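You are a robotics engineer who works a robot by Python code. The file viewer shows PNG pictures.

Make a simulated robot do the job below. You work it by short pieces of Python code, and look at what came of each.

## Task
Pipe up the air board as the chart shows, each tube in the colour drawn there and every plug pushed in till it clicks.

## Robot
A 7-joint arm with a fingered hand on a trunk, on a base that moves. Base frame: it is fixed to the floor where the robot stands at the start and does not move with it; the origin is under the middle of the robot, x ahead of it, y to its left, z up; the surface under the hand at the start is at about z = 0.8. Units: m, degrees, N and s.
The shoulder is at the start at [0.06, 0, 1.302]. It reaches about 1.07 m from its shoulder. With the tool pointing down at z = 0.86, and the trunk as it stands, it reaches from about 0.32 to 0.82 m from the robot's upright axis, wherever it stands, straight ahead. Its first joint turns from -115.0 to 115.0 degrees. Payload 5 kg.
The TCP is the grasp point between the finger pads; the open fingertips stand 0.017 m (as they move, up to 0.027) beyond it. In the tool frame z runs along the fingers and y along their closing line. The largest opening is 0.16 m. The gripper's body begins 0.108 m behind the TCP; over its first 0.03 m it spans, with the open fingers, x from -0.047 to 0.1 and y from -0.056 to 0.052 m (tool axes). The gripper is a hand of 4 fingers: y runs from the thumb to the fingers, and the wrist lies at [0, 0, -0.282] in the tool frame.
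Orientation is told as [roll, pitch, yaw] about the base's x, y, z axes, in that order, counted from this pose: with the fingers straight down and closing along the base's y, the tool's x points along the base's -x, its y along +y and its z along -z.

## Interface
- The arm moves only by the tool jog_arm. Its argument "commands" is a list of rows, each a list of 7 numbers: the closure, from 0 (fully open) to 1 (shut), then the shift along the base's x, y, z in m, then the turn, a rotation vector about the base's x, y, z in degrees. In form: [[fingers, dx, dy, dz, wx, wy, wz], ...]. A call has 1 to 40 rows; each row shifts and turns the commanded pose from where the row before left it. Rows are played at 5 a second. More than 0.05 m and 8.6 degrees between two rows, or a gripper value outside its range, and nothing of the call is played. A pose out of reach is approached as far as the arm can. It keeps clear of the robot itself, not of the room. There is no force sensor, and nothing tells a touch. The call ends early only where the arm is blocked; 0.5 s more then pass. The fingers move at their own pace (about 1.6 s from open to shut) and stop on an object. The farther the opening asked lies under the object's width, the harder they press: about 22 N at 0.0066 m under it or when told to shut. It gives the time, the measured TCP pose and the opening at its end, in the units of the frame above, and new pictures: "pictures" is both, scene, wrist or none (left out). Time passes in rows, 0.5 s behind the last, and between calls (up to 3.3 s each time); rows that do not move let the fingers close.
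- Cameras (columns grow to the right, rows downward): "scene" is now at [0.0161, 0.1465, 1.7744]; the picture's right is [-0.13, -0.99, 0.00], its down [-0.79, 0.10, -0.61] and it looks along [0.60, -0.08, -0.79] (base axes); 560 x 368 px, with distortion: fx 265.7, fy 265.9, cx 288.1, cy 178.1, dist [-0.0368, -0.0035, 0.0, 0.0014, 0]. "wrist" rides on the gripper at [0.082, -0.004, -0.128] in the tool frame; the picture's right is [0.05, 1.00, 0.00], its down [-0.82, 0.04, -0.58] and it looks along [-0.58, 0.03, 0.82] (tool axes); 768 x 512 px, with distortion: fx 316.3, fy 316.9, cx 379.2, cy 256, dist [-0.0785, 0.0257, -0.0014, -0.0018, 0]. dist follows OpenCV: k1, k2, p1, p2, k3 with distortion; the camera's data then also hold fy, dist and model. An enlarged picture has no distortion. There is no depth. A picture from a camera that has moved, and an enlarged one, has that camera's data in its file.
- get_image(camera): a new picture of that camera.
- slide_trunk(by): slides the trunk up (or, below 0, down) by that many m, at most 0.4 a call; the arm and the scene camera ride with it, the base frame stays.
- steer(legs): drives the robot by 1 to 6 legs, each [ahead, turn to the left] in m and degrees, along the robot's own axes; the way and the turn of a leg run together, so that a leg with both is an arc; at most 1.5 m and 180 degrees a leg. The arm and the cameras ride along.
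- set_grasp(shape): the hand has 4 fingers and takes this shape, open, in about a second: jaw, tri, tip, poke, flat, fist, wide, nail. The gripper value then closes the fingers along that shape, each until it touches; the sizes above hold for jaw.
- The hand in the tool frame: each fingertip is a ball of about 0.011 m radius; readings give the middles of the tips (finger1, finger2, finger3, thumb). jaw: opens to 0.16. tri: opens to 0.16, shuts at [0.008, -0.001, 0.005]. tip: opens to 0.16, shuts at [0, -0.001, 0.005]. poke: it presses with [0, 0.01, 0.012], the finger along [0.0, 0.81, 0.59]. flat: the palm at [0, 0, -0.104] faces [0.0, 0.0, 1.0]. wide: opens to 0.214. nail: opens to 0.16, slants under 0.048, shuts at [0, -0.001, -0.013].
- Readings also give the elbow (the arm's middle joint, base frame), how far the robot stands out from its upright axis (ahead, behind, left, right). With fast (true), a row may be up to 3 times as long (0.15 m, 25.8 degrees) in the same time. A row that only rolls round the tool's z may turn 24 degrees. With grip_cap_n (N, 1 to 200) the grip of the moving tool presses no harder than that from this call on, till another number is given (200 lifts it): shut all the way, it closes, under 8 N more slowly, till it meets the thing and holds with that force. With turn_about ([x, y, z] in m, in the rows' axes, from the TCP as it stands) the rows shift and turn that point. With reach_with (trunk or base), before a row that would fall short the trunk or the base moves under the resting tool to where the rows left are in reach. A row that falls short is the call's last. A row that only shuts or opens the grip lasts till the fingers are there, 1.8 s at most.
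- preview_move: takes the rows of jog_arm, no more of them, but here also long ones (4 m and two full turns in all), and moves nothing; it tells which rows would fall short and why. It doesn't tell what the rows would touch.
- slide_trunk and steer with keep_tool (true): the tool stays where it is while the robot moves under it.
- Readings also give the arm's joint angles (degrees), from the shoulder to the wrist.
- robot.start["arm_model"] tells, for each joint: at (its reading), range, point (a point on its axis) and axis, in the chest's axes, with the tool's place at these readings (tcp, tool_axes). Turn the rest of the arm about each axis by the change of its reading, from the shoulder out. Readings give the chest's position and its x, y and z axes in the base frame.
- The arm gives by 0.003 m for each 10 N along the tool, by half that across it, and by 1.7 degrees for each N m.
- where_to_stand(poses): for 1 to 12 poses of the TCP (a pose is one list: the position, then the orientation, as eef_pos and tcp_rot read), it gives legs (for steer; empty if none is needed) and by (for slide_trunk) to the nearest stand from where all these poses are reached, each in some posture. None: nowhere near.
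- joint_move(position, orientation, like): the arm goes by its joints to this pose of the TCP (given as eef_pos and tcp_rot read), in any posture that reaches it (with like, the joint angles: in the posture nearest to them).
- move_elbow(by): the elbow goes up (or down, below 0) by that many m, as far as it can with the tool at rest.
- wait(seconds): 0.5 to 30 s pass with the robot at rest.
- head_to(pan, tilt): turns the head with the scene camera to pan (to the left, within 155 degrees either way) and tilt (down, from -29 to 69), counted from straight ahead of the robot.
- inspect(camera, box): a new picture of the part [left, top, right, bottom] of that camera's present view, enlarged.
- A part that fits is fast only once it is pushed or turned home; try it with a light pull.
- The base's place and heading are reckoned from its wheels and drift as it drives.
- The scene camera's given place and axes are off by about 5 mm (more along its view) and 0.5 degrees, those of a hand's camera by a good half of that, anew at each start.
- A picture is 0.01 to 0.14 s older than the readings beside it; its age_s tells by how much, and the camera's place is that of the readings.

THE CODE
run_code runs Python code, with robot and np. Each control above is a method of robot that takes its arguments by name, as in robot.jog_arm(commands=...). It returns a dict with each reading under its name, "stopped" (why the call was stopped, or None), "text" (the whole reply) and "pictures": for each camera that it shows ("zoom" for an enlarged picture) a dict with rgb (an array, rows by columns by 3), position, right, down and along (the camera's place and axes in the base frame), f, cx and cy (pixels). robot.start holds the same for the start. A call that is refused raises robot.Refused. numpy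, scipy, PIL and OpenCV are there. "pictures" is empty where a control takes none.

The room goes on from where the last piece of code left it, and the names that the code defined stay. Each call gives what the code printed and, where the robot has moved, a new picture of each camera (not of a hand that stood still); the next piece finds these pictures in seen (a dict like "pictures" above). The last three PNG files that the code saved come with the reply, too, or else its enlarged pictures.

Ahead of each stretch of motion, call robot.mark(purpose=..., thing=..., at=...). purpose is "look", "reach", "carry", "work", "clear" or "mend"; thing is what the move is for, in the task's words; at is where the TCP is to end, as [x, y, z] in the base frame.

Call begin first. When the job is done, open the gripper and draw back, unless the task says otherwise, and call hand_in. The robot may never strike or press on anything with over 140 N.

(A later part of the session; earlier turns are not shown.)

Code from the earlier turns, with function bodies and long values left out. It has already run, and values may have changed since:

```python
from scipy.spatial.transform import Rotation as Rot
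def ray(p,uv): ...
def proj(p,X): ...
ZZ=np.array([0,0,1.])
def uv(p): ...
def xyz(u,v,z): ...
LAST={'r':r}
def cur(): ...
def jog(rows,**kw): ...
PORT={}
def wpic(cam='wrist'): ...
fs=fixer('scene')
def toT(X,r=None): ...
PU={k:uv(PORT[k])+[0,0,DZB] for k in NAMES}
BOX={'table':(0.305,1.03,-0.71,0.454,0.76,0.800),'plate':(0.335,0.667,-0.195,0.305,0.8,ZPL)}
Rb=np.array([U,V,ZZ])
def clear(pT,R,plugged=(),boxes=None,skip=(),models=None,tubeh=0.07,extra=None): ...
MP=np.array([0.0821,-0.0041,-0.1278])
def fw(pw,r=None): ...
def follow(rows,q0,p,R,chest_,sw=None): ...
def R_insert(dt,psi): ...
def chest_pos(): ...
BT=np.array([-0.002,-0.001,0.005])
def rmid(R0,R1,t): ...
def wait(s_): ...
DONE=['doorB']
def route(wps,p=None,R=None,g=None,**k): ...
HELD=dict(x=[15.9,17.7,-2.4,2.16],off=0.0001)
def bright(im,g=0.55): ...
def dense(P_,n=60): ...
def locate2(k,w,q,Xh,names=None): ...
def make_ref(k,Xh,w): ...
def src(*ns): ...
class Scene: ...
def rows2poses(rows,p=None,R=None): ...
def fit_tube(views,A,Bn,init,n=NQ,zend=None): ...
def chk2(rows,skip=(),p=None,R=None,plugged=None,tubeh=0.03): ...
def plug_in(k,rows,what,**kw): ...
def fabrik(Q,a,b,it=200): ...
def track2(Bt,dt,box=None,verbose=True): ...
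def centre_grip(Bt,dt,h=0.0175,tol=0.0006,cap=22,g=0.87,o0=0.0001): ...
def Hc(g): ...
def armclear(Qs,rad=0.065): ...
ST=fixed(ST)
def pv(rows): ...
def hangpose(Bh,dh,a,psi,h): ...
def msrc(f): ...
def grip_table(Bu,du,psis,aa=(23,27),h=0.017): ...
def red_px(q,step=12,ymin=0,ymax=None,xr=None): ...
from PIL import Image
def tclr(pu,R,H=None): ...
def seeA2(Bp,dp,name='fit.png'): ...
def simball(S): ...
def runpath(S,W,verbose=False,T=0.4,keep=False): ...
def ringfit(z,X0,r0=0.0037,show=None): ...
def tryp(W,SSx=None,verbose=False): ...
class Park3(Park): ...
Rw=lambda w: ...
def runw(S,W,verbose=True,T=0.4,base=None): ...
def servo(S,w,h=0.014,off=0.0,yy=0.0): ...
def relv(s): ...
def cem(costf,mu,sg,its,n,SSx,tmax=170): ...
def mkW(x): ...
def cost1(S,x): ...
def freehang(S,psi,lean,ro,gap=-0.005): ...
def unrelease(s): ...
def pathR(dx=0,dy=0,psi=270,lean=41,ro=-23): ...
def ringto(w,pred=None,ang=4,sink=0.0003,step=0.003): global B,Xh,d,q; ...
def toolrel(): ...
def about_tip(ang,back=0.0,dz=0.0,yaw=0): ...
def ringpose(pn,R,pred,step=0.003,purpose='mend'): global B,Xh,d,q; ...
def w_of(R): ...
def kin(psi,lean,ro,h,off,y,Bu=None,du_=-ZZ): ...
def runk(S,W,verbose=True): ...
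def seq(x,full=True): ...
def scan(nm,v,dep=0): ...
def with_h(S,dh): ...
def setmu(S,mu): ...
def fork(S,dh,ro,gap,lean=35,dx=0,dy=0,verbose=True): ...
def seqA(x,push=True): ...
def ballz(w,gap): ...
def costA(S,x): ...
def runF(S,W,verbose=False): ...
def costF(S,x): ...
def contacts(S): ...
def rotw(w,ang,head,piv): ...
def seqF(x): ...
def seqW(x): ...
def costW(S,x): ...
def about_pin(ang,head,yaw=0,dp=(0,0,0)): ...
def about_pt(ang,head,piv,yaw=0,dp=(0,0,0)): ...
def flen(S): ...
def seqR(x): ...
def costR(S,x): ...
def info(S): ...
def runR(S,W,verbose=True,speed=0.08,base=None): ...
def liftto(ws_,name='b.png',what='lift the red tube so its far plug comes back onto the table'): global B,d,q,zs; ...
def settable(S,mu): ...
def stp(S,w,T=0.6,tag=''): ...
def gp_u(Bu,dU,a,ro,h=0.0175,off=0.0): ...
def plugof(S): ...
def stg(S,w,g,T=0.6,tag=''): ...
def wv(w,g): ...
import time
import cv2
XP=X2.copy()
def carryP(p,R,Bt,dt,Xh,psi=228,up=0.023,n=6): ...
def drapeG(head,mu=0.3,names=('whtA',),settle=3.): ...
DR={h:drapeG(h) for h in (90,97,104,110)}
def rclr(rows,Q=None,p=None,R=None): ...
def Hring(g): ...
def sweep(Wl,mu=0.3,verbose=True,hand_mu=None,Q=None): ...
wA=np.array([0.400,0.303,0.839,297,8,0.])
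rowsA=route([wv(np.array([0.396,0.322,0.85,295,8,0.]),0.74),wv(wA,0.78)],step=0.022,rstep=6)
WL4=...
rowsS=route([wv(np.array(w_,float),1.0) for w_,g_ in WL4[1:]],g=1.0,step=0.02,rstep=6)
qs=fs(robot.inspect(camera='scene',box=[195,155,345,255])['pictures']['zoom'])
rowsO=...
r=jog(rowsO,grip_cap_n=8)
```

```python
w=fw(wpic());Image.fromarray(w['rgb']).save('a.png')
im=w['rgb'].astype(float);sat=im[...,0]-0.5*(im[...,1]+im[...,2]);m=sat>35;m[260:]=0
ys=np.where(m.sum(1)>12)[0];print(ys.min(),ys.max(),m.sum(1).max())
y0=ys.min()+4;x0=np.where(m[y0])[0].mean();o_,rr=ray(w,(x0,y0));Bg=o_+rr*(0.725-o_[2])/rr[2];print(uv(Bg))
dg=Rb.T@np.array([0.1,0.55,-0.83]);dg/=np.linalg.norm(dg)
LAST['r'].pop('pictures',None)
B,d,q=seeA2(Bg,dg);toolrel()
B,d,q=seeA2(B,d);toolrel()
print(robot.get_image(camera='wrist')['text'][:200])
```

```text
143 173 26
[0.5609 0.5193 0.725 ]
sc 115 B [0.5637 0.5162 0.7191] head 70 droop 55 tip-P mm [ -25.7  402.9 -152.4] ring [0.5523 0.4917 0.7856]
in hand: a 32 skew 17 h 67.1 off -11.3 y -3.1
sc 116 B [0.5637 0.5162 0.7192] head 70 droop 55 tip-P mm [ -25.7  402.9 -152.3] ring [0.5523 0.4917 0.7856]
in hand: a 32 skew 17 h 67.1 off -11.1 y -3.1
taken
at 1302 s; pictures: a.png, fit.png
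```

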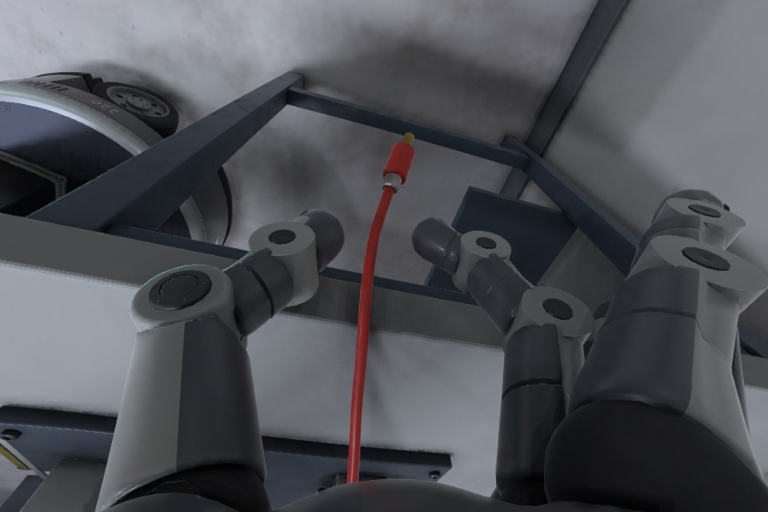

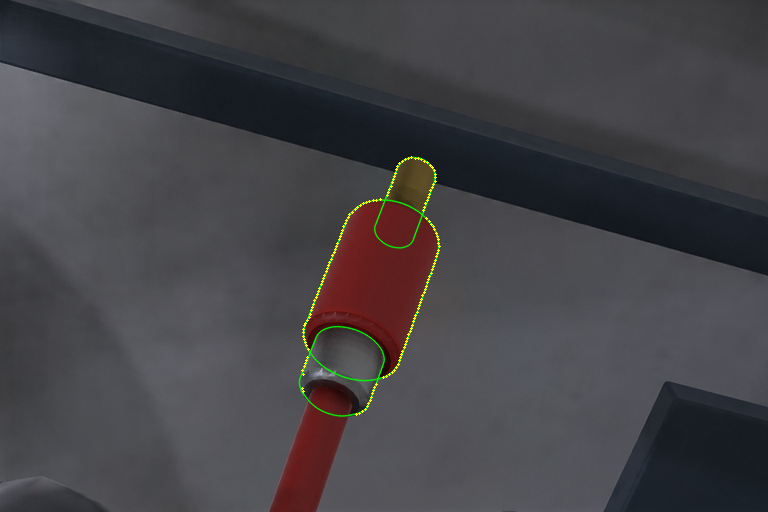

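```python
grip_table(uv(B),Rb@d,range(255,296,5),aa=(26,30,34),h=0.0175)
for psi in (265,272,278,284):
    pg,Rgp=hangpose(B,d,31,psi,0.0175);print(psi,np.r_[uv(pg),w_of(Rgp)].round(3))
    pv(route([(pg,Rgp,0.86)],step=0.02,rstep=6))
print(LAST['r']['joint angles'],LAST['r']['chest position'])
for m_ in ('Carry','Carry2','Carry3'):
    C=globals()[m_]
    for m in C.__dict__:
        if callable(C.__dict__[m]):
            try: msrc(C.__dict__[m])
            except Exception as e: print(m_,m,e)
```

```text
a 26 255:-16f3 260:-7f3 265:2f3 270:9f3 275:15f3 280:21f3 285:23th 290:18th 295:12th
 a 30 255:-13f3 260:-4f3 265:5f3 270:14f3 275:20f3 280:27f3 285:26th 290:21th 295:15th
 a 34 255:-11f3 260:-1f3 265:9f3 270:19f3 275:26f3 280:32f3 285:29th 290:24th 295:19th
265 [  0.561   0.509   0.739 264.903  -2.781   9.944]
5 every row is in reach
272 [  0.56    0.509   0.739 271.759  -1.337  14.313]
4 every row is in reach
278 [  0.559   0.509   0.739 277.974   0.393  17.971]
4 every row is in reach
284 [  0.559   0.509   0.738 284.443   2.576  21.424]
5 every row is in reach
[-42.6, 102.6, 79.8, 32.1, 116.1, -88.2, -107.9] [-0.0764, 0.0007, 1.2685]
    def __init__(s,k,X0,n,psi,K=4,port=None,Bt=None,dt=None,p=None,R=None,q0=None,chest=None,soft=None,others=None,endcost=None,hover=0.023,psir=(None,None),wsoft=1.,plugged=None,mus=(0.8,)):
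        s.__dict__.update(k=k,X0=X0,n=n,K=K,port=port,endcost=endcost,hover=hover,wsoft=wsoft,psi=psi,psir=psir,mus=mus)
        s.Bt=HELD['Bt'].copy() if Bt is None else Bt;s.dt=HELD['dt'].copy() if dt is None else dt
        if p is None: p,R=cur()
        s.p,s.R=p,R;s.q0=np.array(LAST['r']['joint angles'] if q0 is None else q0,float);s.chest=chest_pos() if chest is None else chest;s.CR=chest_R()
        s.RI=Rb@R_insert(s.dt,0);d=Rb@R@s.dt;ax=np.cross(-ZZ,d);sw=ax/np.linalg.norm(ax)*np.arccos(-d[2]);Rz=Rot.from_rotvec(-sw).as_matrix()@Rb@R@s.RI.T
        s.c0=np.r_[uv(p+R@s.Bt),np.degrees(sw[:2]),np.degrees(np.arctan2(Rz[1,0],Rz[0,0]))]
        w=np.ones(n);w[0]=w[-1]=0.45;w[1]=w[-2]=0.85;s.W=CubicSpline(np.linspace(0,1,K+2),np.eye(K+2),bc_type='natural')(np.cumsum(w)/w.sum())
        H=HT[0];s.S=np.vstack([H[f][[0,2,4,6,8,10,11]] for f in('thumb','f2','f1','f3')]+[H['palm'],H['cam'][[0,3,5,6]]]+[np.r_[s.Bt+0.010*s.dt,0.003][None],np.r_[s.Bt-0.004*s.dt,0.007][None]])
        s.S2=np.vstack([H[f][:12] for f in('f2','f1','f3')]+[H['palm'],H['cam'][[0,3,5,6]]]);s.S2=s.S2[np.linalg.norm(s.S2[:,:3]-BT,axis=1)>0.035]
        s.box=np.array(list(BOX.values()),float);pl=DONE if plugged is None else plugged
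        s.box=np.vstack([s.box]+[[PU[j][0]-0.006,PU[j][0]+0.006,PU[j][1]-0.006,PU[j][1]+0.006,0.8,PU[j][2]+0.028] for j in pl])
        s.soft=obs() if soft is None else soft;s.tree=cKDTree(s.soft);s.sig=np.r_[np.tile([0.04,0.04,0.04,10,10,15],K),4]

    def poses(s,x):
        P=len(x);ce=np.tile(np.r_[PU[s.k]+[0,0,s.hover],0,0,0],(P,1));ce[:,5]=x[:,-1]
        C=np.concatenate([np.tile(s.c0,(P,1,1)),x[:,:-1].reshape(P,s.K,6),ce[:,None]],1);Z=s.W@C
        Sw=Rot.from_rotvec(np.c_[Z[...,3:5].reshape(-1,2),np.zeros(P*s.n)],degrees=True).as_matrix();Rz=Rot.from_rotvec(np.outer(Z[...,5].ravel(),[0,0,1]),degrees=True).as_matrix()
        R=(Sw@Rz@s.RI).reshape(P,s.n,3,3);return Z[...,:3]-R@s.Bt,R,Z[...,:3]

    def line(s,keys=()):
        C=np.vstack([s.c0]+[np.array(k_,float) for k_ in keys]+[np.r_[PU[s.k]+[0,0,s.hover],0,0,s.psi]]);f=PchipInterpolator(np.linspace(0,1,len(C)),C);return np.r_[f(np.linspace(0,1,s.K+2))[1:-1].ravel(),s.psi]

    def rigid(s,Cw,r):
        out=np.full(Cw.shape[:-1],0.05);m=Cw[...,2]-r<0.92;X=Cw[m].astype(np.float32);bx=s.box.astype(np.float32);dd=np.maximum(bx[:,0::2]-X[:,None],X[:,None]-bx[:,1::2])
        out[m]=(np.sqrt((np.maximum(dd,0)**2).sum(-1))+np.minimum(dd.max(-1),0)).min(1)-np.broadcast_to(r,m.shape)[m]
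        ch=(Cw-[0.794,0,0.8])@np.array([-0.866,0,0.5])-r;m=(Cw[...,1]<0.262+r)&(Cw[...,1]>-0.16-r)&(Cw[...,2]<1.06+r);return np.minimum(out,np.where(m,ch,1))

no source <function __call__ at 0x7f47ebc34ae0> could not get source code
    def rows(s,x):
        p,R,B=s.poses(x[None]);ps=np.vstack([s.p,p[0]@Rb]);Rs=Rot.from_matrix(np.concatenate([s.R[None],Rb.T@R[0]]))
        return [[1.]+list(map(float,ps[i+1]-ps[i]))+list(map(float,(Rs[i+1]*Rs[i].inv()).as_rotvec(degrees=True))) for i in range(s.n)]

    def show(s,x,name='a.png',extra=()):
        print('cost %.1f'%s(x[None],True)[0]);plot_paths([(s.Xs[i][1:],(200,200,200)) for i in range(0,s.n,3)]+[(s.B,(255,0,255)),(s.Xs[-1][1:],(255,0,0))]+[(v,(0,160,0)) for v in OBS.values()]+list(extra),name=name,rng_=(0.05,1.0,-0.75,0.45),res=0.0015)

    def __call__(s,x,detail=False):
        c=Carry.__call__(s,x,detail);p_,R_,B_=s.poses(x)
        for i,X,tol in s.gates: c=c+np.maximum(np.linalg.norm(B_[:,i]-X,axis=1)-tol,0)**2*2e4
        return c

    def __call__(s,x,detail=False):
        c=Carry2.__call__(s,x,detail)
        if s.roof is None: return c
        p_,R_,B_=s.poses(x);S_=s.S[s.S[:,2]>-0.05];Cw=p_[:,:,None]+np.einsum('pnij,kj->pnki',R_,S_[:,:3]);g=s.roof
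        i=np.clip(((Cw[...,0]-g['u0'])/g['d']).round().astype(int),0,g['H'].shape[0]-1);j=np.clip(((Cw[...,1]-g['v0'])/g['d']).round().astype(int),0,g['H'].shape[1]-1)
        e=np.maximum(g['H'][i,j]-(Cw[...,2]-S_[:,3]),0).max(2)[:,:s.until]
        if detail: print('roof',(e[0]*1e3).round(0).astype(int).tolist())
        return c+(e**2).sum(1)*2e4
at 1302 s; pictures: scene, wrist
```

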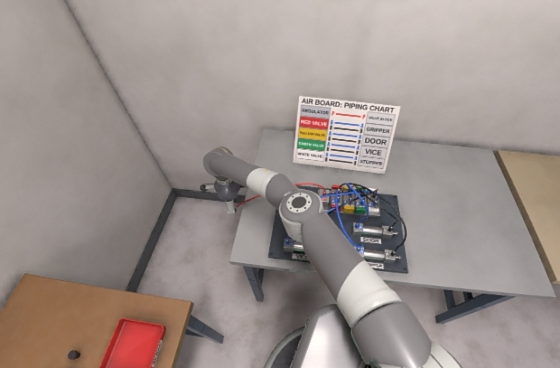

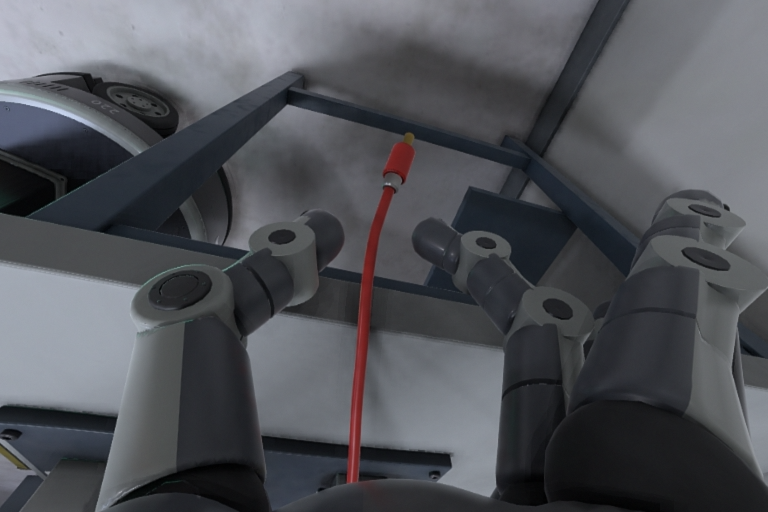

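```python
def poseB(Bu,head,droop,psi,Bt,dt):
    dU=np.array([np.cos(np.radians(head))*np.cos(np.radians(droop)),np.sin(np.radians(head))*np.cos(np.radians(droop)),-np.sin(np.radians(droop))])
    R0=Rb@R_insert(dt,psi);ax=np.cross(-ZZ,dU);n_=np.linalg.norm(ax)
    Ru=(Rot.from_rotvec(ax/n_*np.arccos(-dU[2])).as_matrix() if n_>1e-9 else np.eye(3))@R0
    return Rb.T@(np.array(Bu)-Ru@Bt),Rb.T@Ru
KEY=[((0.566,0.518,0.79),78,52,274),((0.575,0.468,0.875),86,60,274),((0.588,0.36,0.928),92,76,274),((0.595,0.26,0.928),92,88,274),((0.596,0.219,0.907),92,90,274)]
def carryR(p,R,Bt,dt,Xh,key=KEY,step=0.036,psi=274):
    wps=[(*poseB(*k_,Bt,dt),1.0) for k_ in key]+[(*poseB(uv(Xh)+[0,0,0.023],90,90,psi,Bt,dt),1.0)]
    return route(wps,p=p,R=R,g=1.0,step=step,rstep=6)
def simR(a=30,key=KEY,psi0=276,mu=0.4,step=0.036):
    pg,Rgp=hangpose(B,d,a,psi0,0.0165);Bt=Rgp.T@(B-pg);dt=Rgp.T@d
    Q0=fabrik(DR[97].pts('r').copy(),PU['P']+[0,0,0.03],uv(B-0.03*d))
    st={k:ST[k] for k in ('whtA',)};st['r']=('P','held',Q0)
    S=Scene(st,uv(pg),Rb@Rgp,Bt=Bt,dt=dt,mu=mu,H=Hc(0.93),settle=1.0)
    rows=carryR(pg,Rgp,Bt,dt,PORT['reg'],key,step);o=S.run(rows2poses(rows+[[1,0,0,-0.012,0,0,0]]*2,pg,Rgp));print(len(rows));chk2(rows,p=pg,R=Rgp)
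    print(S.pts('r')[::2].round(3).tolist());return S,rows,pg,Rgp
t0=time.time();S3,rowsC,pg,Rgp=simR();print(time.time()-t0)
print(PU['reg'],PORT['reg'])
```

```text
hinge 7 5 5 4 3 2 2 2 1 0 -1 -2 -3 -4 -5 -6 -6
 other 1 1 0 0 0 0 0 0 0 0 0 0 0 0 0 1 1
 force dN 0 0 0 0 0 0 0 0 0 0 0 0 0 0 0 0 0
14
 rigid 22 25 34 53 70 92 112 101 73 48 38 34 24 17 ('f2', 'knob')
[[0.592, 0.12, 0.891], [0.592, 0.112, 0.941], [0.592, 0.103, 0.991], [0.592, 0.109, 1.042], [0.593, 0.143, 1.078], [0.595, 0.193, 1.078], [0.596, 0.227, 1.041], [0.596, 0.232, 0.99], [0.596, 0.222, 0.94], [0.596, 0.214, 0.89]]
5.185831308364868
[0.5958 0.214  0.8609] [0.5005 0.3877 0.8609]
at 1302 s; pictures: none, as the robot has not moved
```

```python
pg,Rgp=hangpose(B,d,30,276,0.0175);p,R=cur()
rowsG=route([(0.4*p+0.6*pg+0.006*Rgp[:,0],rmid(R,Rgp,0.7),0.8),(pg,Rgp,0.86)],step=0.018,rstep=6)+[[0.86,0,0,0,0,0,0]]
w=fw(wpic());pw=red_px(w,step=20,ymin=200,ymax=480,xr=(335,400))
Q0=fabrik(DR[97].pts('r').copy(),PU['P']+[0,0,0.03],uv(B-0.03*d))
Qh=fit_tube([(w,pw[:,:2])],'P',None,Q0,zend=uv(B-0.03*d)[2]);print(Qh[-6:].round(3),uv(B-0.03*d))
Qd=dense(np.vstack([Qh[:-1],uv(B-0.03*d),uv(B)]),150)
print(np.round(rowsG,4));chk2(rowsG);rclr(rowsG);pv(rowsG)
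rowsC=carryR(pg,Rgp,Rgp.T@(B-pg),Rgp.T@d,PORT['reg']);pv(rowsG+rowsC+[[1,0,0,-0.03,0,0,0]])
Qs=follow(rowsG+rowsC,np.array(LAST['r']['joint angles']),p,R,chest_pos());armclear(Qs);print(Qs[::3,:7].round().astype(int))
```

```text
fit cost 8.6
[[0.563 0.4   0.831]
 [0.56  0.421 0.817]
 [0.557 0.441 0.801]
 [0.555 0.459 0.784]
 [0.554 0.477 0.765]
 [0.556 0.493 0.745]] [0.5579 0.5    0.7438]
[[ 0.8    -0.0006  0.004  -0.0044  1.2276 -1.777  -0.7687]
 [ 0.8    -0.0007  0.0073 -0.0101  2.4906 -3.5268 -1.5364]
 [ 0.8    -0.0001  0.0049 -0.0123  2.5074 -3.5038 -1.5323]
 [ 0.8316  0.0016  0.0018 -0.0135  2.1406 -3.0075 -1.3135]
 [ 0.86    0.0015  0.0003 -0.0067  0.8514 -1.2214 -0.5319]
 [ 0.86    0.      0.      0.      0.      0.      0.    ]]
 rigid 27 30 31 28 24 24 ('f3', 'table')
 red 18 15 13 9 6 6
 others 203 202 198 194 192 192
6 every row is in reach
21 every row is in reach
 arm 133 126 119 110 106 106 111 121 131 145 159 173 184 189 188 185 178 168 146 134 | elbow [0.37 0.05 1.27] wrist [0.59 0.36 1.15]
[[ -42  103   78   35  114  -85 -106]
 [ -38  103   70   48   98  -70  -90]
 [ -36  102   70   51   98  -69  -88]
 [ -31   95   77   53  113  -82  -90]
 [ -30   89   76   51  127 -103  -88]
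 [ -27   85   70   53  133 -118  -83]
 [ -20   85   66   63  130 -119  -81]]
at 1302 s; pictures: scene, wrist
```

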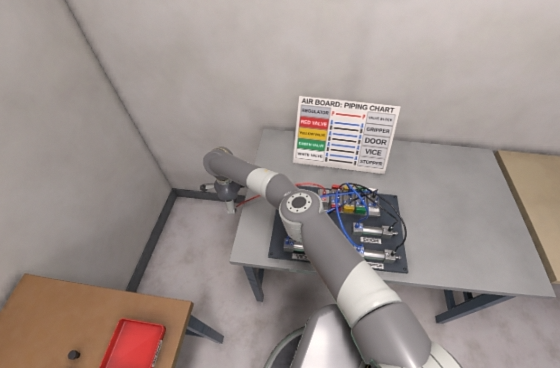

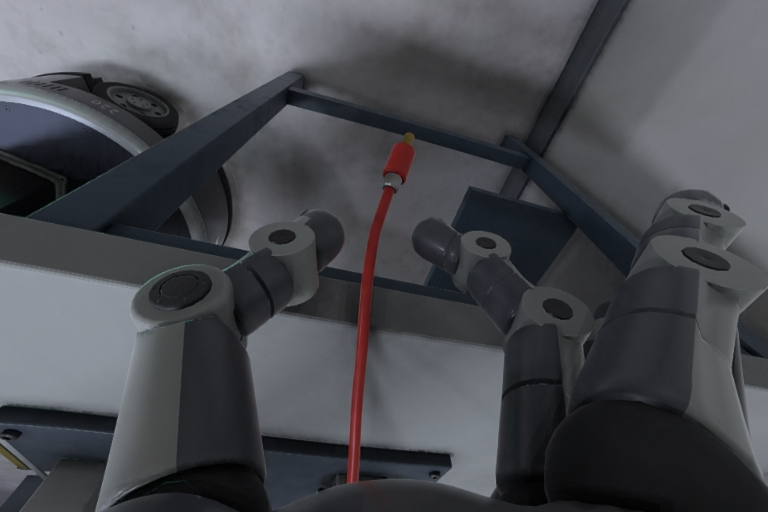

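```python
robot.mark(purpose='reach',thing='the free red plug hanging at the table edge',at=list(map(float,pg)))
r=jog(rowsG,grip_cap_n=12)
if r['opening']>0.026: wait(0.5)
Bt,dt,B,d,q,s,off=track2(toT(B),cur()[1].T@d)
print(uv(B),Rb@d,r['opening'])
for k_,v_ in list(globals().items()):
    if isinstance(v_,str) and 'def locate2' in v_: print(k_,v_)
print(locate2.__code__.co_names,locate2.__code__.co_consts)
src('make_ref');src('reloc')
```

```text
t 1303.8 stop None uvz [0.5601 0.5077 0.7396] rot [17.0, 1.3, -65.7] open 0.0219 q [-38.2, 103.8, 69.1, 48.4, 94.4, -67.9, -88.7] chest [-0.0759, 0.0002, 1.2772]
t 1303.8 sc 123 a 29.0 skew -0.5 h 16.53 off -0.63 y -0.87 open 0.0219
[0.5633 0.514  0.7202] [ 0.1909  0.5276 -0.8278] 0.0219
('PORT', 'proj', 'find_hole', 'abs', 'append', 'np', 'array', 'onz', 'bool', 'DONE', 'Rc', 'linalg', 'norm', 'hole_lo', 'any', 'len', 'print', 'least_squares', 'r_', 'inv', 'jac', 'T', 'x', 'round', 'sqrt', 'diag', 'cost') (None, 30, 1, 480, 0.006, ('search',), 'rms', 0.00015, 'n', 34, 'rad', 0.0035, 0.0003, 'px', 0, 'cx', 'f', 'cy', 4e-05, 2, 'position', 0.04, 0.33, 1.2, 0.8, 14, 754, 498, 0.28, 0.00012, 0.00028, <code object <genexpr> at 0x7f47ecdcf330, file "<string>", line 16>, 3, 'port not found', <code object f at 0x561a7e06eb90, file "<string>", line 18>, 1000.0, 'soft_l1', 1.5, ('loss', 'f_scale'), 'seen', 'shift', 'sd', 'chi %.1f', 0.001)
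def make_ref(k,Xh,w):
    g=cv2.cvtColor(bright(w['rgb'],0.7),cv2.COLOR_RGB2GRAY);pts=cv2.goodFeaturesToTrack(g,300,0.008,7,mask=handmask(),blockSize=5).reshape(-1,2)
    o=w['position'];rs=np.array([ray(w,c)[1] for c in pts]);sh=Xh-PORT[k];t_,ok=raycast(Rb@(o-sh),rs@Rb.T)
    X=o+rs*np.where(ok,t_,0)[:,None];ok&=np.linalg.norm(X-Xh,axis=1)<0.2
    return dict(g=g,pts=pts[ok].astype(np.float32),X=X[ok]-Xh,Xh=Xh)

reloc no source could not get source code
at 1304 s; pictures: scene, wrist, fit.png
```

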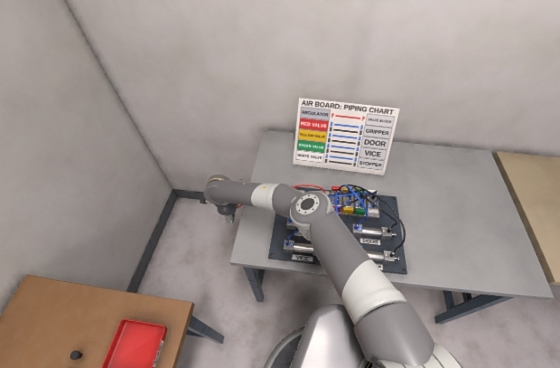

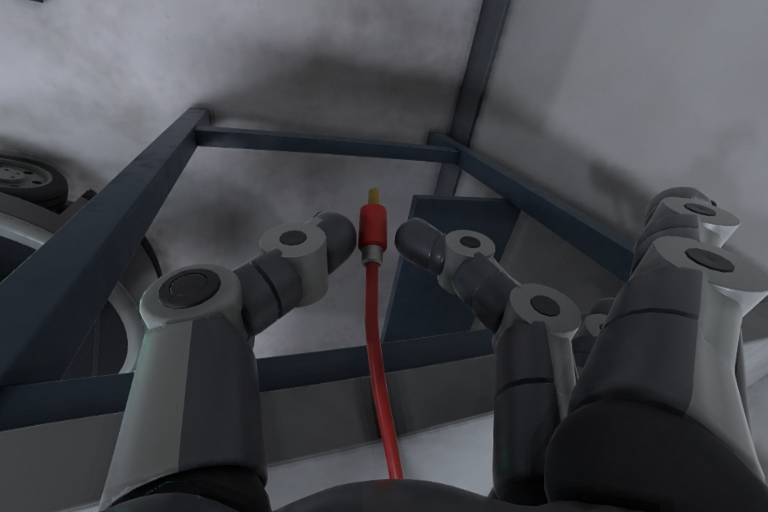

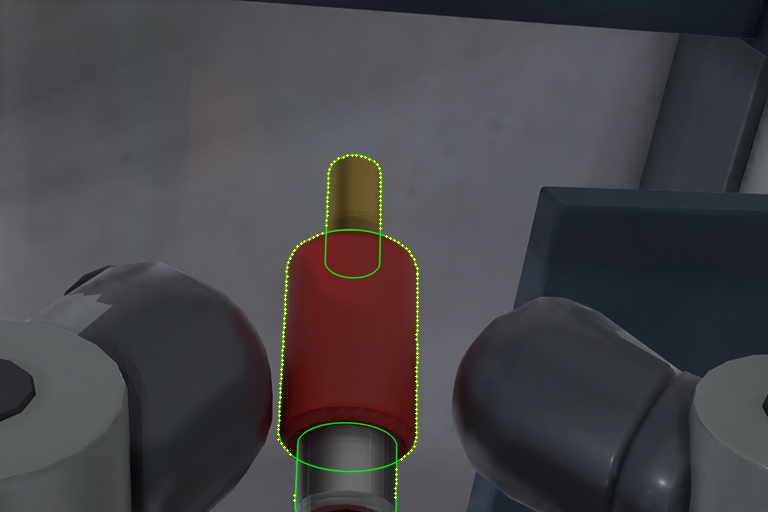

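```python
KN=np.array([0.5955,0.2635,0.88]);cands=[]
def scan(name,o,depth=0):
    if isinstance(o,dict):
        if 'rgb' in o and 'position' in o and 'along' in o:
            try:
                X=xyz(*KN);z_=(X-np.array(o['position']))@np.array(o['along'])
                if z_>0.03:
                    c=proj(o,X);H_,W_=o['rgb'].shape[:2]
                    if 20<c[0]<W_-20 and 20<c[1]<H_-20: cands.append((o['f']/z_*0.03,name,o))
            except Exception: pass
        elif depth<3:
            for k_,v_ in list(o.items())[:200]: scan(name+'.'+str(k_),v_,depth+1)
    elif isinstance(o,(list,tuple)) and depth<3 and len(o)<200:
        for i_,v_ in enumerate(o): scan(name+'[%d]'%i_,v_,depth+1)
for k_,v_ in list(globals().items()):
    if k_ not in('cands',) and not k_.startswith('_'): scan(k_,v_)
cands.sort(key=lambda c:-c[0]);seen_ids=set();C2=[]
for c in cands:
    if id(c[2]['rgb']) in seen_ids: continue
    seen_ids.add(id(c[2]['rgb']));C2.append(c)
print([(round(c[0]),c[1],uv(np.array(c[2]['position'])).round(2).tolist()) for c in C2[:40]])
def knob_crop(o,r_=0.016,top=0.895,cen=KN):
    im=o['rgb'].copy();c=proj(o,xyz(*KN));z_=(xyz(*KN)-np.array(o['position']))@np.array(o['along']);s_=o['f']/z_*0.075
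    M=np.array([[150/s_,0,150-c[0]*150/s_],[0,150/s_,150-c[1]*150/s_]]);im=cv2.warpAffine(bright(im,0.7),M,(300,300),flags=cv2.INTER_CUBIC)
    for z in (0.861,top):
        for t in np.linspace(0,2*np.pi,24,endpoint=False):
            p_=M@np.r_[proj(o,xyz(cen[0]+r_*np.cos(t),cen[1]+r_*np.sin(t),z)),1];cv2.circle(im,(int(p_[0]),int(p_[1])),1,(0,255,0),-1)
    p_=M@np.r_[proj(o,PORT['reg']),1];cv2.circle(im,(int(p_[0]),int(p_[1])),1,(255,255,0),-1)
    return im
ims=[knob_crop(c[2]) for c in C2[:20]]
while len(ims)%5: ims.append(np.zeros((300,300,3),np.uint8))
Image.fromarray(np.vstack([np.hstack(ims[i:i+5]) for i in range(0,len(ims),5)])).save('a.png')
```

```text
[(77, 'zf', [0.69, 0.28, 1.11]), (65, 'VIEWS[5].pic', [0.45, 0.3, 1.0]), (61, 'z2', [-0.01, 0.2, 1.76]), (58, 'wn', [0.75, 0.45, 0.96]), (50, 'z15', [0.06, 0.13, 1.77]), (44, 'VIEWS[4].pic', [0.69, 0.28, 1.11]), (42, 'wB', [0.71, 0.21, 1.12]), (33, 'z8', [0.06, 0.13, 1.77]), (33, 'VIEWS[3].pic', [0.52, 0.13, 1.18]), (29, 'wL', [0.5, 0.45, 1.18]), (28, 'qs', [-0.01, 0.2, 1.75]), (27, 'zs', [-0.01, 0.2, 1.76]), (23, 'VIEWS[6].pic', [0.34, -0.18, 0.97]), (23, 'qs_arch', [-0.02, 0.16, 1.84]), (21, 'zA', [-0.02, 0.16, 1.75]), (8, 'VIEWS[2].pic', [0.06, 0.13, 1.77]), (8, 'sc1', [-0.04, 0.23, 1.74]), (8, 'sc0', [-0.02, 0.16, 1.75]), (8, 'seen.scene', [-0.0, 0.2, 1.75])]
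at 1304 s; pictures: a.png
```

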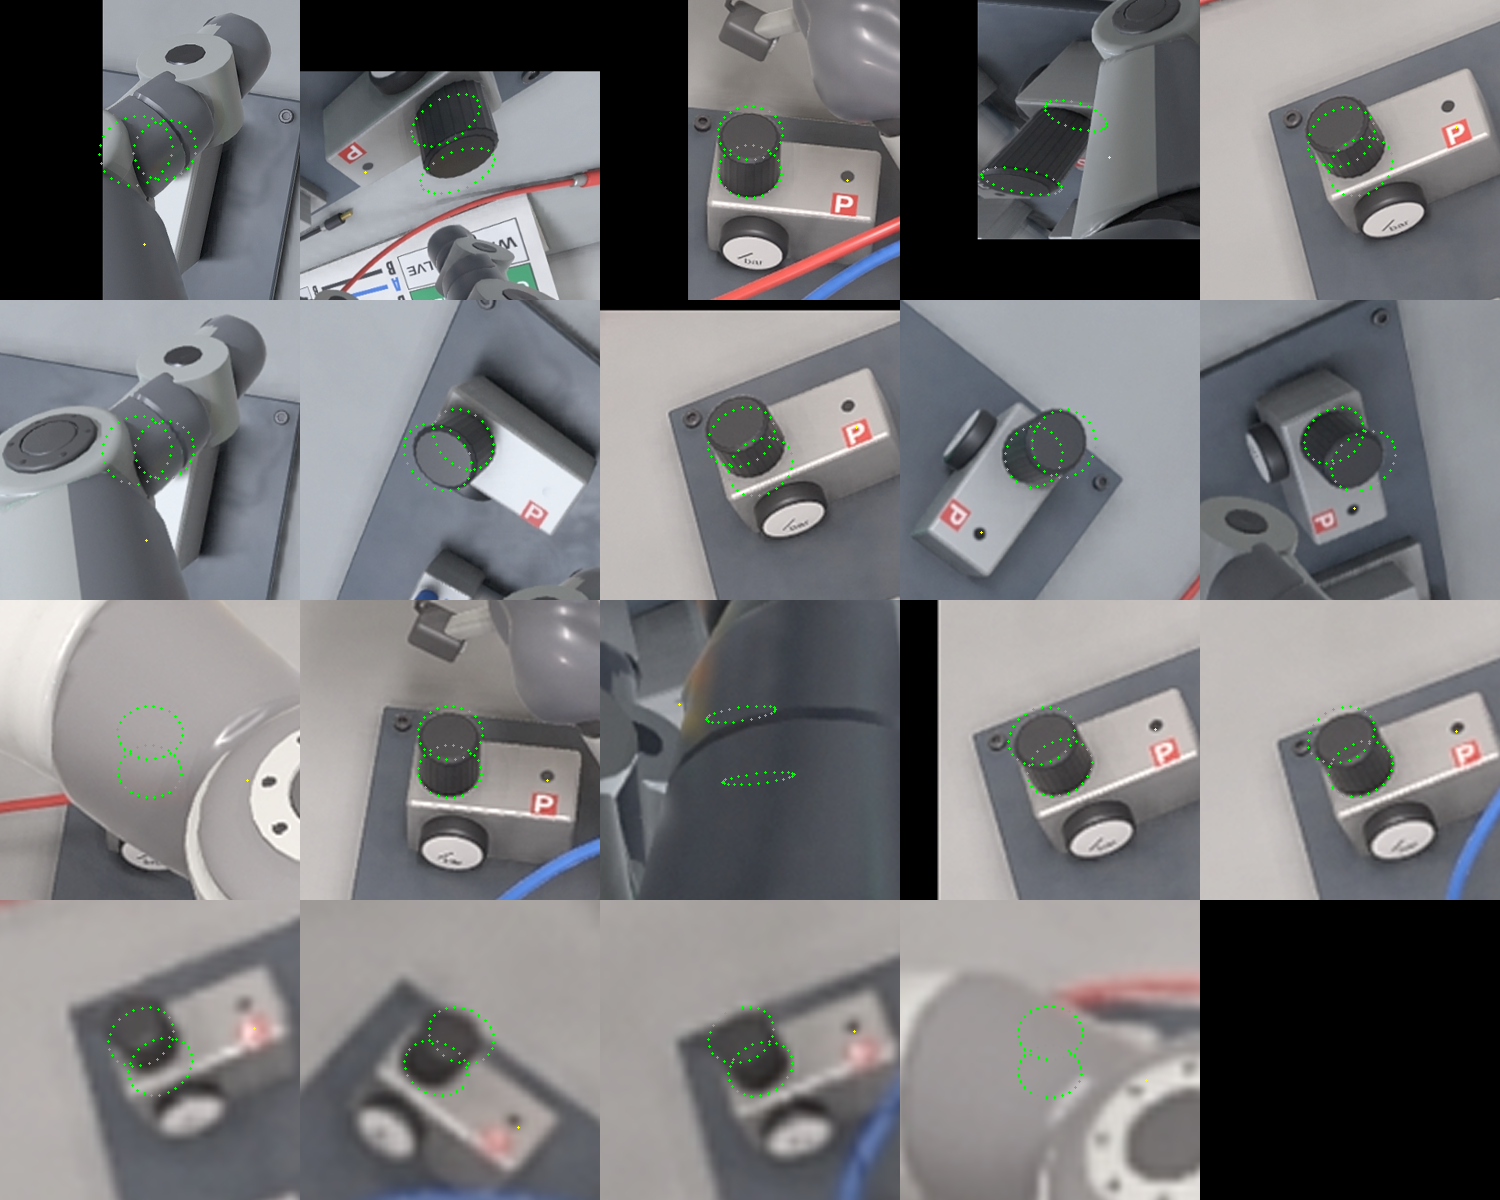

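```python
KC=np.array([0.5928,0.2635]);KR,KT=0.015,0.891
sel=[c for c in C2 if c[1] in('VIEWS[5].pic','z2','wn','wB','VIEWS[3].pic','wL','zs','zA')]
ims=[cv2.resize(knob_crop(c[2],KR,KT,KC),(375,375),interpolation=cv2.INTER_CUBIC) for c in sel]
Image.fromarray(np.vstack([np.hstack(ims[:4]),np.hstack(ims[4:8])])).save('a.png')
BOX2={k:v for k,v in BOX.items() if k!='knob'}
def knob_d(C,r_):
    h=np.hypot(*(C[:,:2]-KC).T)-KR;z=C[:,2]-KT
    return (np.hypot(np.maximum(h,0),np.maximum(z,0))+np.minimum(np.maximum(h,z),0)-r_)
def kclr(pu,Ru,g=0.93):
    H=Hc(g);o=[(knob_d(pu+S_[:,:3]@Ru.T,S_[:,3]).min(),nm) for nm,S_ in H.items()];return min(o)
def sight(pu,Ru,X):
    cam=pu+Ru@MP;P_=X+np.outer(np.linspace(0.02,1,200),cam-X);return knob_d(P_,0).min()
dtn=np.array([np.sin(np.radians(29)),0,np.cos(np.radians(29))]);Btn=BT+[0,0.002,0]+0.0165*dtn
for psi in (238,243,248,253,258,274,285,290,295,300,305):
    Ru=Rb@R_insert(dtn,psi);o=[]
    for up in (0.023,0.009,0.0,-0.002):
        pu=PU['reg']+[0,0,up]-Ru@Btn;c=kclr(pu,Ru);c2=kclr(pu,Ru,0.84);o.append('%+d: %d%s/%d sight %.1f'%(up*1e3,round(c[0]*1e3),c[1][:2],round(c2[0]*1e3),sight(pu,Ru,PU['reg'])*1e3))
    c=clear(pu,Rb.T@Ru,DONE,boxes=BOX2,models=[Hc(0.93),Hc(0.84)],tubeh=0.1)
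    print(psi,' | '.join(o),'|| other %.0f'%(c[0]*1e3),c[1:],tclr(pu,Rb.T@Ru))
```

```text
238 +23: 14th/13 sight 12.6 | +9: 5th/5 sight 12.3 | +0: 0th/0 sight 12.3 | -2: 0th/-1 sight 12.3 || other 3 ('f2', 'reg') 78
243 +23: 15th/15 sight 9.3 | +9: 7th/8 sight 8.6 | +0: 2th/2 sight 8.6 | -2: 2th/2 sight 8.6 || other 3 ('f2', 'reg') 73
248 +23: 17th/17 sight 6.2 | +9: 10th/11 sight 5.0 | +0: 4th/5 sight 4.7 | -2: 4th/5 sight 4.7 || other 3 ('f2', 'reg') 68
253 +23: 19th/19 sight 3.4 | +9: 12th/12 sight 1.6 | +0: 7th/8 sight 0.8 | -2: 7th/8 sight 0.7 || other 3 ('f2', 'reg') 63
258 +23: 21th/21 sight 1.3 | +9: 14th/15 sight -0.7 | +0: 10th/11 sight -2.0 | -2: 10th/11 sight -2.2 || other 3 ('f2', 'reg') 58
274 +23: 26th/28 sight -0.6 | +9: 22f2/23 sight -2.7 | +0: 19th/21 sight -4.0 | -2: 19th/21 sight -4.4 || other 3 ('f2', 'reg') 47
285 +23: 23f2/24 sight 1.4 | +9: 16f2/17 sight -0.7 | +0: 13f2/15 sight -1.9 | -2: 13f2/15 sight -2.2 || other 3 ('f2', 'reg') 42
290 +23: 22f2/22 sight 3.5 | +9: 13f2/14 sight 1.7 | +0: 11f2/12 sight 0.9 | -2: 10f2/12 sight 0.8 || other 3 ('f2', 'reg') 40
295 +23: 20f2/20 sight 6.3 | +9: 11f2/12 sight 5.2 | +0: 8f2/9 sight 4.8 | -2: 7f2/8 sight 4.8 || other 3 ('f2', 'reg') 39
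300 +23: 18f2/18 sight 9.5 | +9: 9f2/9 sight 8.8 | +0: 5f2/6 sight 8.7 | -2: 4f2/5 sight 8.7 || other 3 ('f2', 'reg') 40
305 +23: 16f2/16 sight 12.7 | +9: 7f2/7 sight 12.4 | +0: 3f2/3 sight 12.4 | -2: 1f2/2 sight 12.4 || other 3 ('f2', 'reg') 39
at 1304 s; pictures: a.png
```

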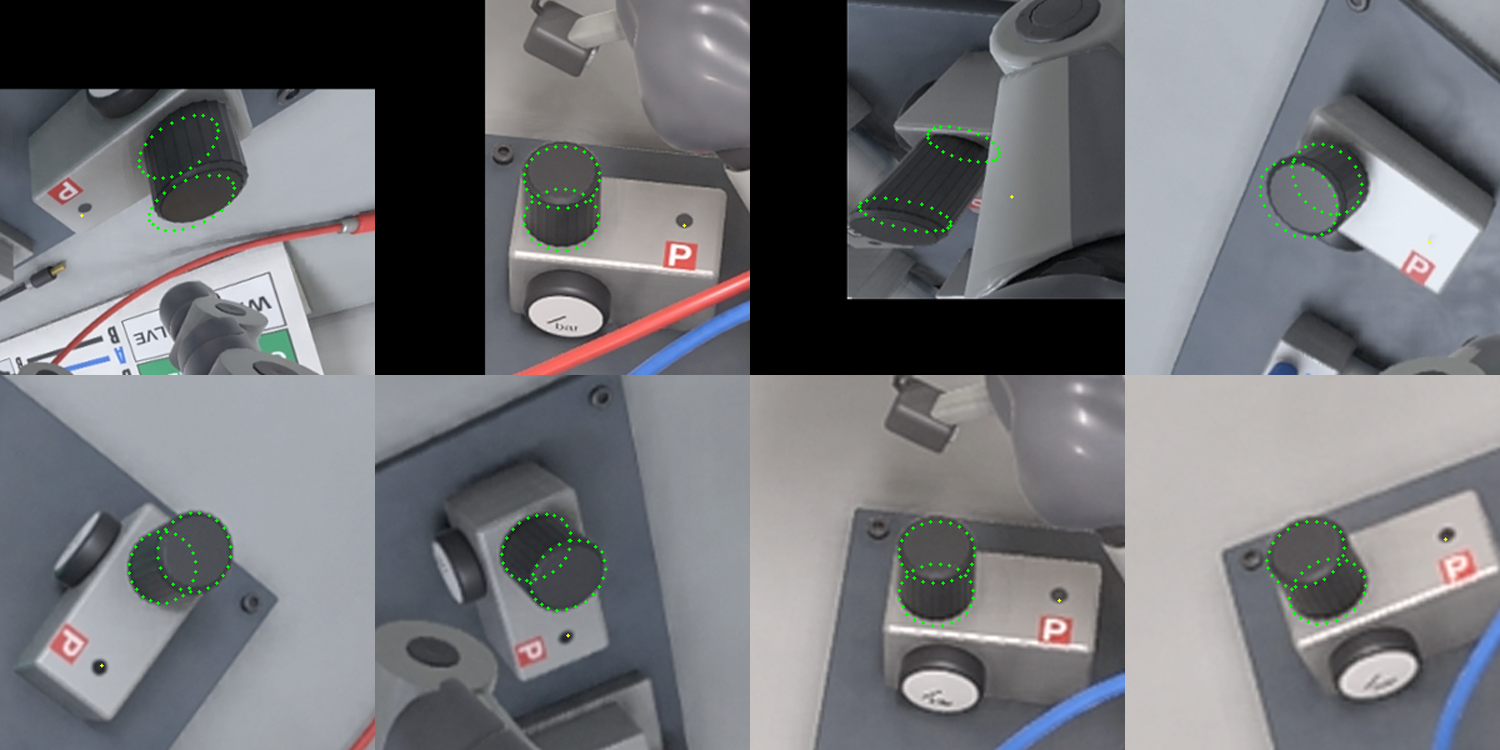

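```python
BOX_OLD=dict(BOX)
if 'make_ref0' not in globals(): make_ref0=make_ref
def make_ref(k,Xh,w):
    ref=make_ref0(k,Xh,w);o=uv(w['position']);keep=[]
    for X in ref['X']:
        X=uv(X+Xh);P_=o+np.outer(np.linspace(0.3,1.15,80),X-o);keep.append(knob_d(P_,0).min()>0.007)
    keep=np.array(keep,bool)
    if keep.sum()>=12: ref['pts']=ref['pts'][keep];ref['X']=ref['X'][keep]
    return ref
KEY=[((0.566,0.517,0.79),78,53,276),((0.574,0.468,0.875),86,61,281),((0.587,0.36,0.928),92,76,289),((0.595,0.26,0.929),92,88,295),((0.5965,0.219,0.908),92,90,297)]
XR=PORT['reg']+(XP-PORT['P']);print(uv(XR))
p,R=cur();Bt_=toT(B);dt_=R.T@d
rowsC=carryR(p,R,Bt_,dt_,XR,KEY,psi=297);print(np.round(rowsC,3))
full=rowsC+[[1,0,0,-0.0125,0,0,0]]*2
pv(full+[[1,0,0,-0.006,0,0,0]])
o=[(clear(pu_,Rb.T@Ru_,DONE,boxes=BOX2,models=[Hc(0.93)],tubeh=0.1),kclr(pu_,Ru_),knob_d((pu_+Ru_@(Bt_+0.010*dt_))[None],0.003)[0],tclr(pu_,Rb.T@Ru_)) for pu_,Ru_ in rows2poses(full)]
print([round(c[0][0]*1e3) for c in o]);print([round(c[1][0]*1e3) for c in o]);print([round(c[2]*1e3) for c in o]);print([c[3] for c in o])
Qs=follow(full,np.array(LAST['r']['joint angles']),p,R,chest_pos());armclear(Qs);print(Qs[::3,:7].round().astype(int))
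st={k:ST[k] for k in ('whtA',)};st['r']=('P','held',fabrik(Qh.copy(),PU['P']+[0,0,0.03],uv(B-0.03*d)))
S=Scene(st,uv(p),Rb@R,Bt=Bt_,dt=dt_,mu=0.4,H=Hc(0.93),settle=1.0);S.run(rows2poses(full));print(S.pts('r')[::2].round(3).tolist())
```

```text
[0.597  0.2152 0.8607]
[[ 1.     0.     0.002  0.017  1.282  2.427 -0.988]
 [ 1.     0.002  0.001  0.035  1.222  4.085 -1.19 ]
 [ 1.     0.004 -0.002  0.035 -0.374  1.116  0.213]
 [ 1.     0.007 -0.013  0.032 -2.666  0.096  1.826]
 [ 1.     0.01  -0.019  0.028 -3.666 -0.067  2.453]
 [ 1.     0.012 -0.023  0.024 -3.932 -0.493  2.426]
 [ 1.     0.013 -0.026  0.02  -4.053 -1.478  2.282]
 [ 1.     0.013 -0.029  0.014 -4.262 -1.854  2.321]
 [ 1.     0.014 -0.032  0.004 -4.418 -1.812  2.397]
 [ 1.     0.014 -0.032  0.    -4.566 -2.011  2.288]
 [ 1.     0.013 -0.033  0.    -3.961 -1.813  2.119]
 [ 1.     0.012 -0.032 -0.004 -2.207 -0.941  1.897]
 [ 1.     0.008 -0.022 -0.024 -0.887 -0.322  0.998]
 [ 1.     0.001 -0.002 -0.017  0.     0.     0.   ]]
17 every row is in reach
[23, 30, 49, 55, 70, 92, 112, 105, 86, 74, 64, 51, 45, 28, 16, 3]
[162, 162, 172, 174, 170, 155, 129, 102, 74, 50, 42, 39, 26, 18, 11, 7]
[241, 243, 239, 224, 201, 174, 143, 110, 76, 42, 25, 22, 29, 30, 30, 30]
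[191, 194, 203, 207, 206, 190, 171, 150, 127, 103, 82, 60, 39, 38, 40, 42]
 arm 113 123 134 149 163 174 181 187 187 184 179 168 145 133 125 118 | elbow [0.37 0.01 1.28] wrist [0.53 0.34 1.12]
[[ -36  103   71   50   96  -68  -89]
 [ -31   95   76   56  109  -80  -91]
 [ -27   88   76   60  119  -98  -94]
 [ -21   84   71   69  121 -108  -95]
 [ -13   84   67   79  115 -108  -97]
 [ -14   88   65   77  111 -106  -98]]
 hinge 7 5 5 4 3 2 2 1 1 0 -1 -2 -3 -4 -5 -6 -6
 other 1 1 0 0 -1 -1 -1 -1 0 0 0 1 1 2 2 2 2
 force dN 0 0 0 0 0 0 0 0 0 0 0 0 0 0 0 0 0
[[0.592, 0.12, 0.891], [0.593, 0.113, 0.941], [0.594, 0.103, 0.992], [0.595, 0.11, 1.042], [0.595, 0.145, 1.078], [0.594, 0.195, 1.077], [0.594, 0.228, 1.039], [0.595, 0.233, 0.989], [0.596, 0.223, 0.939], [0.597, 0.215, 0.889]]
at 1304 s; pictures: scene, wrist
```

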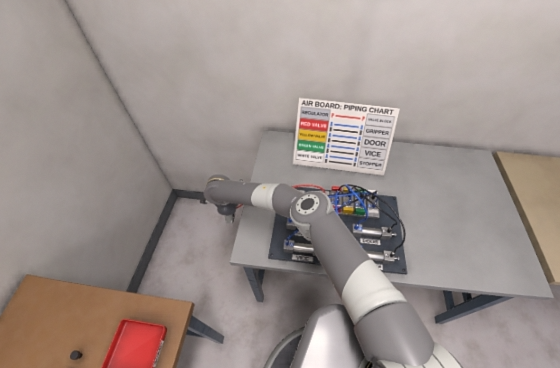

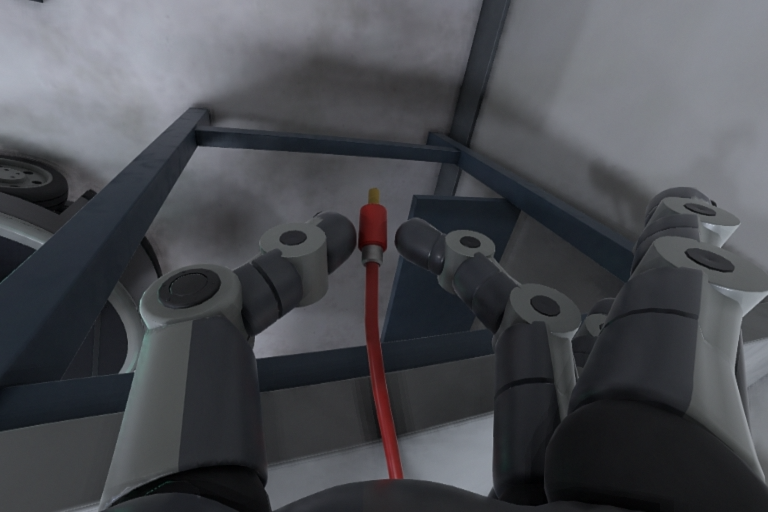

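```python
what='the second red plug into port P of the regulator'
o=centre_grip(Bt,dt,h=0.0179,tol=0.0005,o0=-0.0003,g=0.86)
print('open',LAST['r']['opening'],HELD.get('s'))
ok=None
if o is not None and 0.0065<LAST['r']['opening']<0.012 and HELD['s']>25:
    p,R=cur();rc=carryR(p,R,HELD['Bt'],HELD['dt'],XR,KEY,psi=297)
    ok=plug_in('reg',rc,what,Xh=XR)
print(ok,LAST.get('why'),LAST['r']['opening'],DONE)
```

```text
t 1304.4 stop None uvz [0.56   0.5068 0.7405] rot [17.0, 1.3, -65.6] open 0.0214 q [-37.7, 103.6, 68.8, 49.4, 94.2, -68.0, -88.0] chest [-0.0759, 0.0003, 1.2772]
t 1304.4 sc 123 a 29.1 skew -0.5 h 18.49 off -0.51 y 0.29 open 0.0214
t 1305.9 stop None uvz [0.5598 0.507  0.7404] rot [17.0, 1.2, -65.8] open 0.0102 q [-37.8, 103.6, 68.9, 49.3, 94.2, -68.0, -88.1] chest [-0.0758, 0.0003, 1.2772]
t 1305.9 sc 71 n [39, 45, 16] h 17.34 a 29.4 skew -1.9 y 1.93
open 0.0102 71.36550609501256
t 1309.2 stop None uvz [0.5948 0.2204 0.9057] rot [1.8, -29.3, -46.0] open 0.0102 q [-13.0, 84.1, 64.3, 80.2, 112.6, -105.0, -96.7] chest [-0.0767, 0.0002, 1.2804]
t 1309.2 sc 72 n [38, 45, 15] h 17.36 a 28.6 skew -2.3 y 1.93
seen ['reg'] shift [ 1.58  2.05 -0.16] sd [0.95 0.89 1.09] chi 0.1
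tip-hole fwd -0.99 left 0.06 up 11.33 | tilt pin fwd 0.7 left -0.8 | gap 24.23
t 1310.0 sc 69 n [38, 45, 15] h 17.38 a 28.5 skew -2.3 y 1.94
tip-hole fwd -0.82 left -0.52 up 1.18 | tilt pin fwd 0.9 left -0.8 | gap 14.08
t 1311.0 sc 55 n [43, 14] h 16.87 a 30.0 skew -3.1 y 1.88
tip-hole fwd -0.18 left 0.02 up -4.47 | tilt pin fwd -0.6 left -1.5 | gap 8.43
t 1312.1 sc 36 n [42, 13] h 16.42 a 27.7 skew -3.1 y 1.92
tip-hole fwd 1.27 left -0.15 up -14.64 | tilt pin fwd 1.6 left -1.1 | gap -1.75
t 1313.1 sc 44 n [44, 16] h 17.74 a 27.3 skew -2.5 y 1.92
tip-hole fwd 1.53 left -0.26 up -14.59 | tilt pin fwd 1.6 left -0.8 | gap -1.69
pull: plug moved 0.05 mm, hand rose 1.40 mm; t 1313.1
True pull: plug moved 0.05 mm, hand rose 1.40 mm; t 1313.1 0.0104 ['doorB', 'grnB', 'viceB', 'viceA', 'whtB', 'stopB', 'whtA', 'grnA', 'stopA', 'doorA', 'yelA', 'yelB', 'gripA', 'redA', 'gripB', 'redB', 'P', 'reg']
at 1313 s; pictures: scene, wrist, fit.png
```

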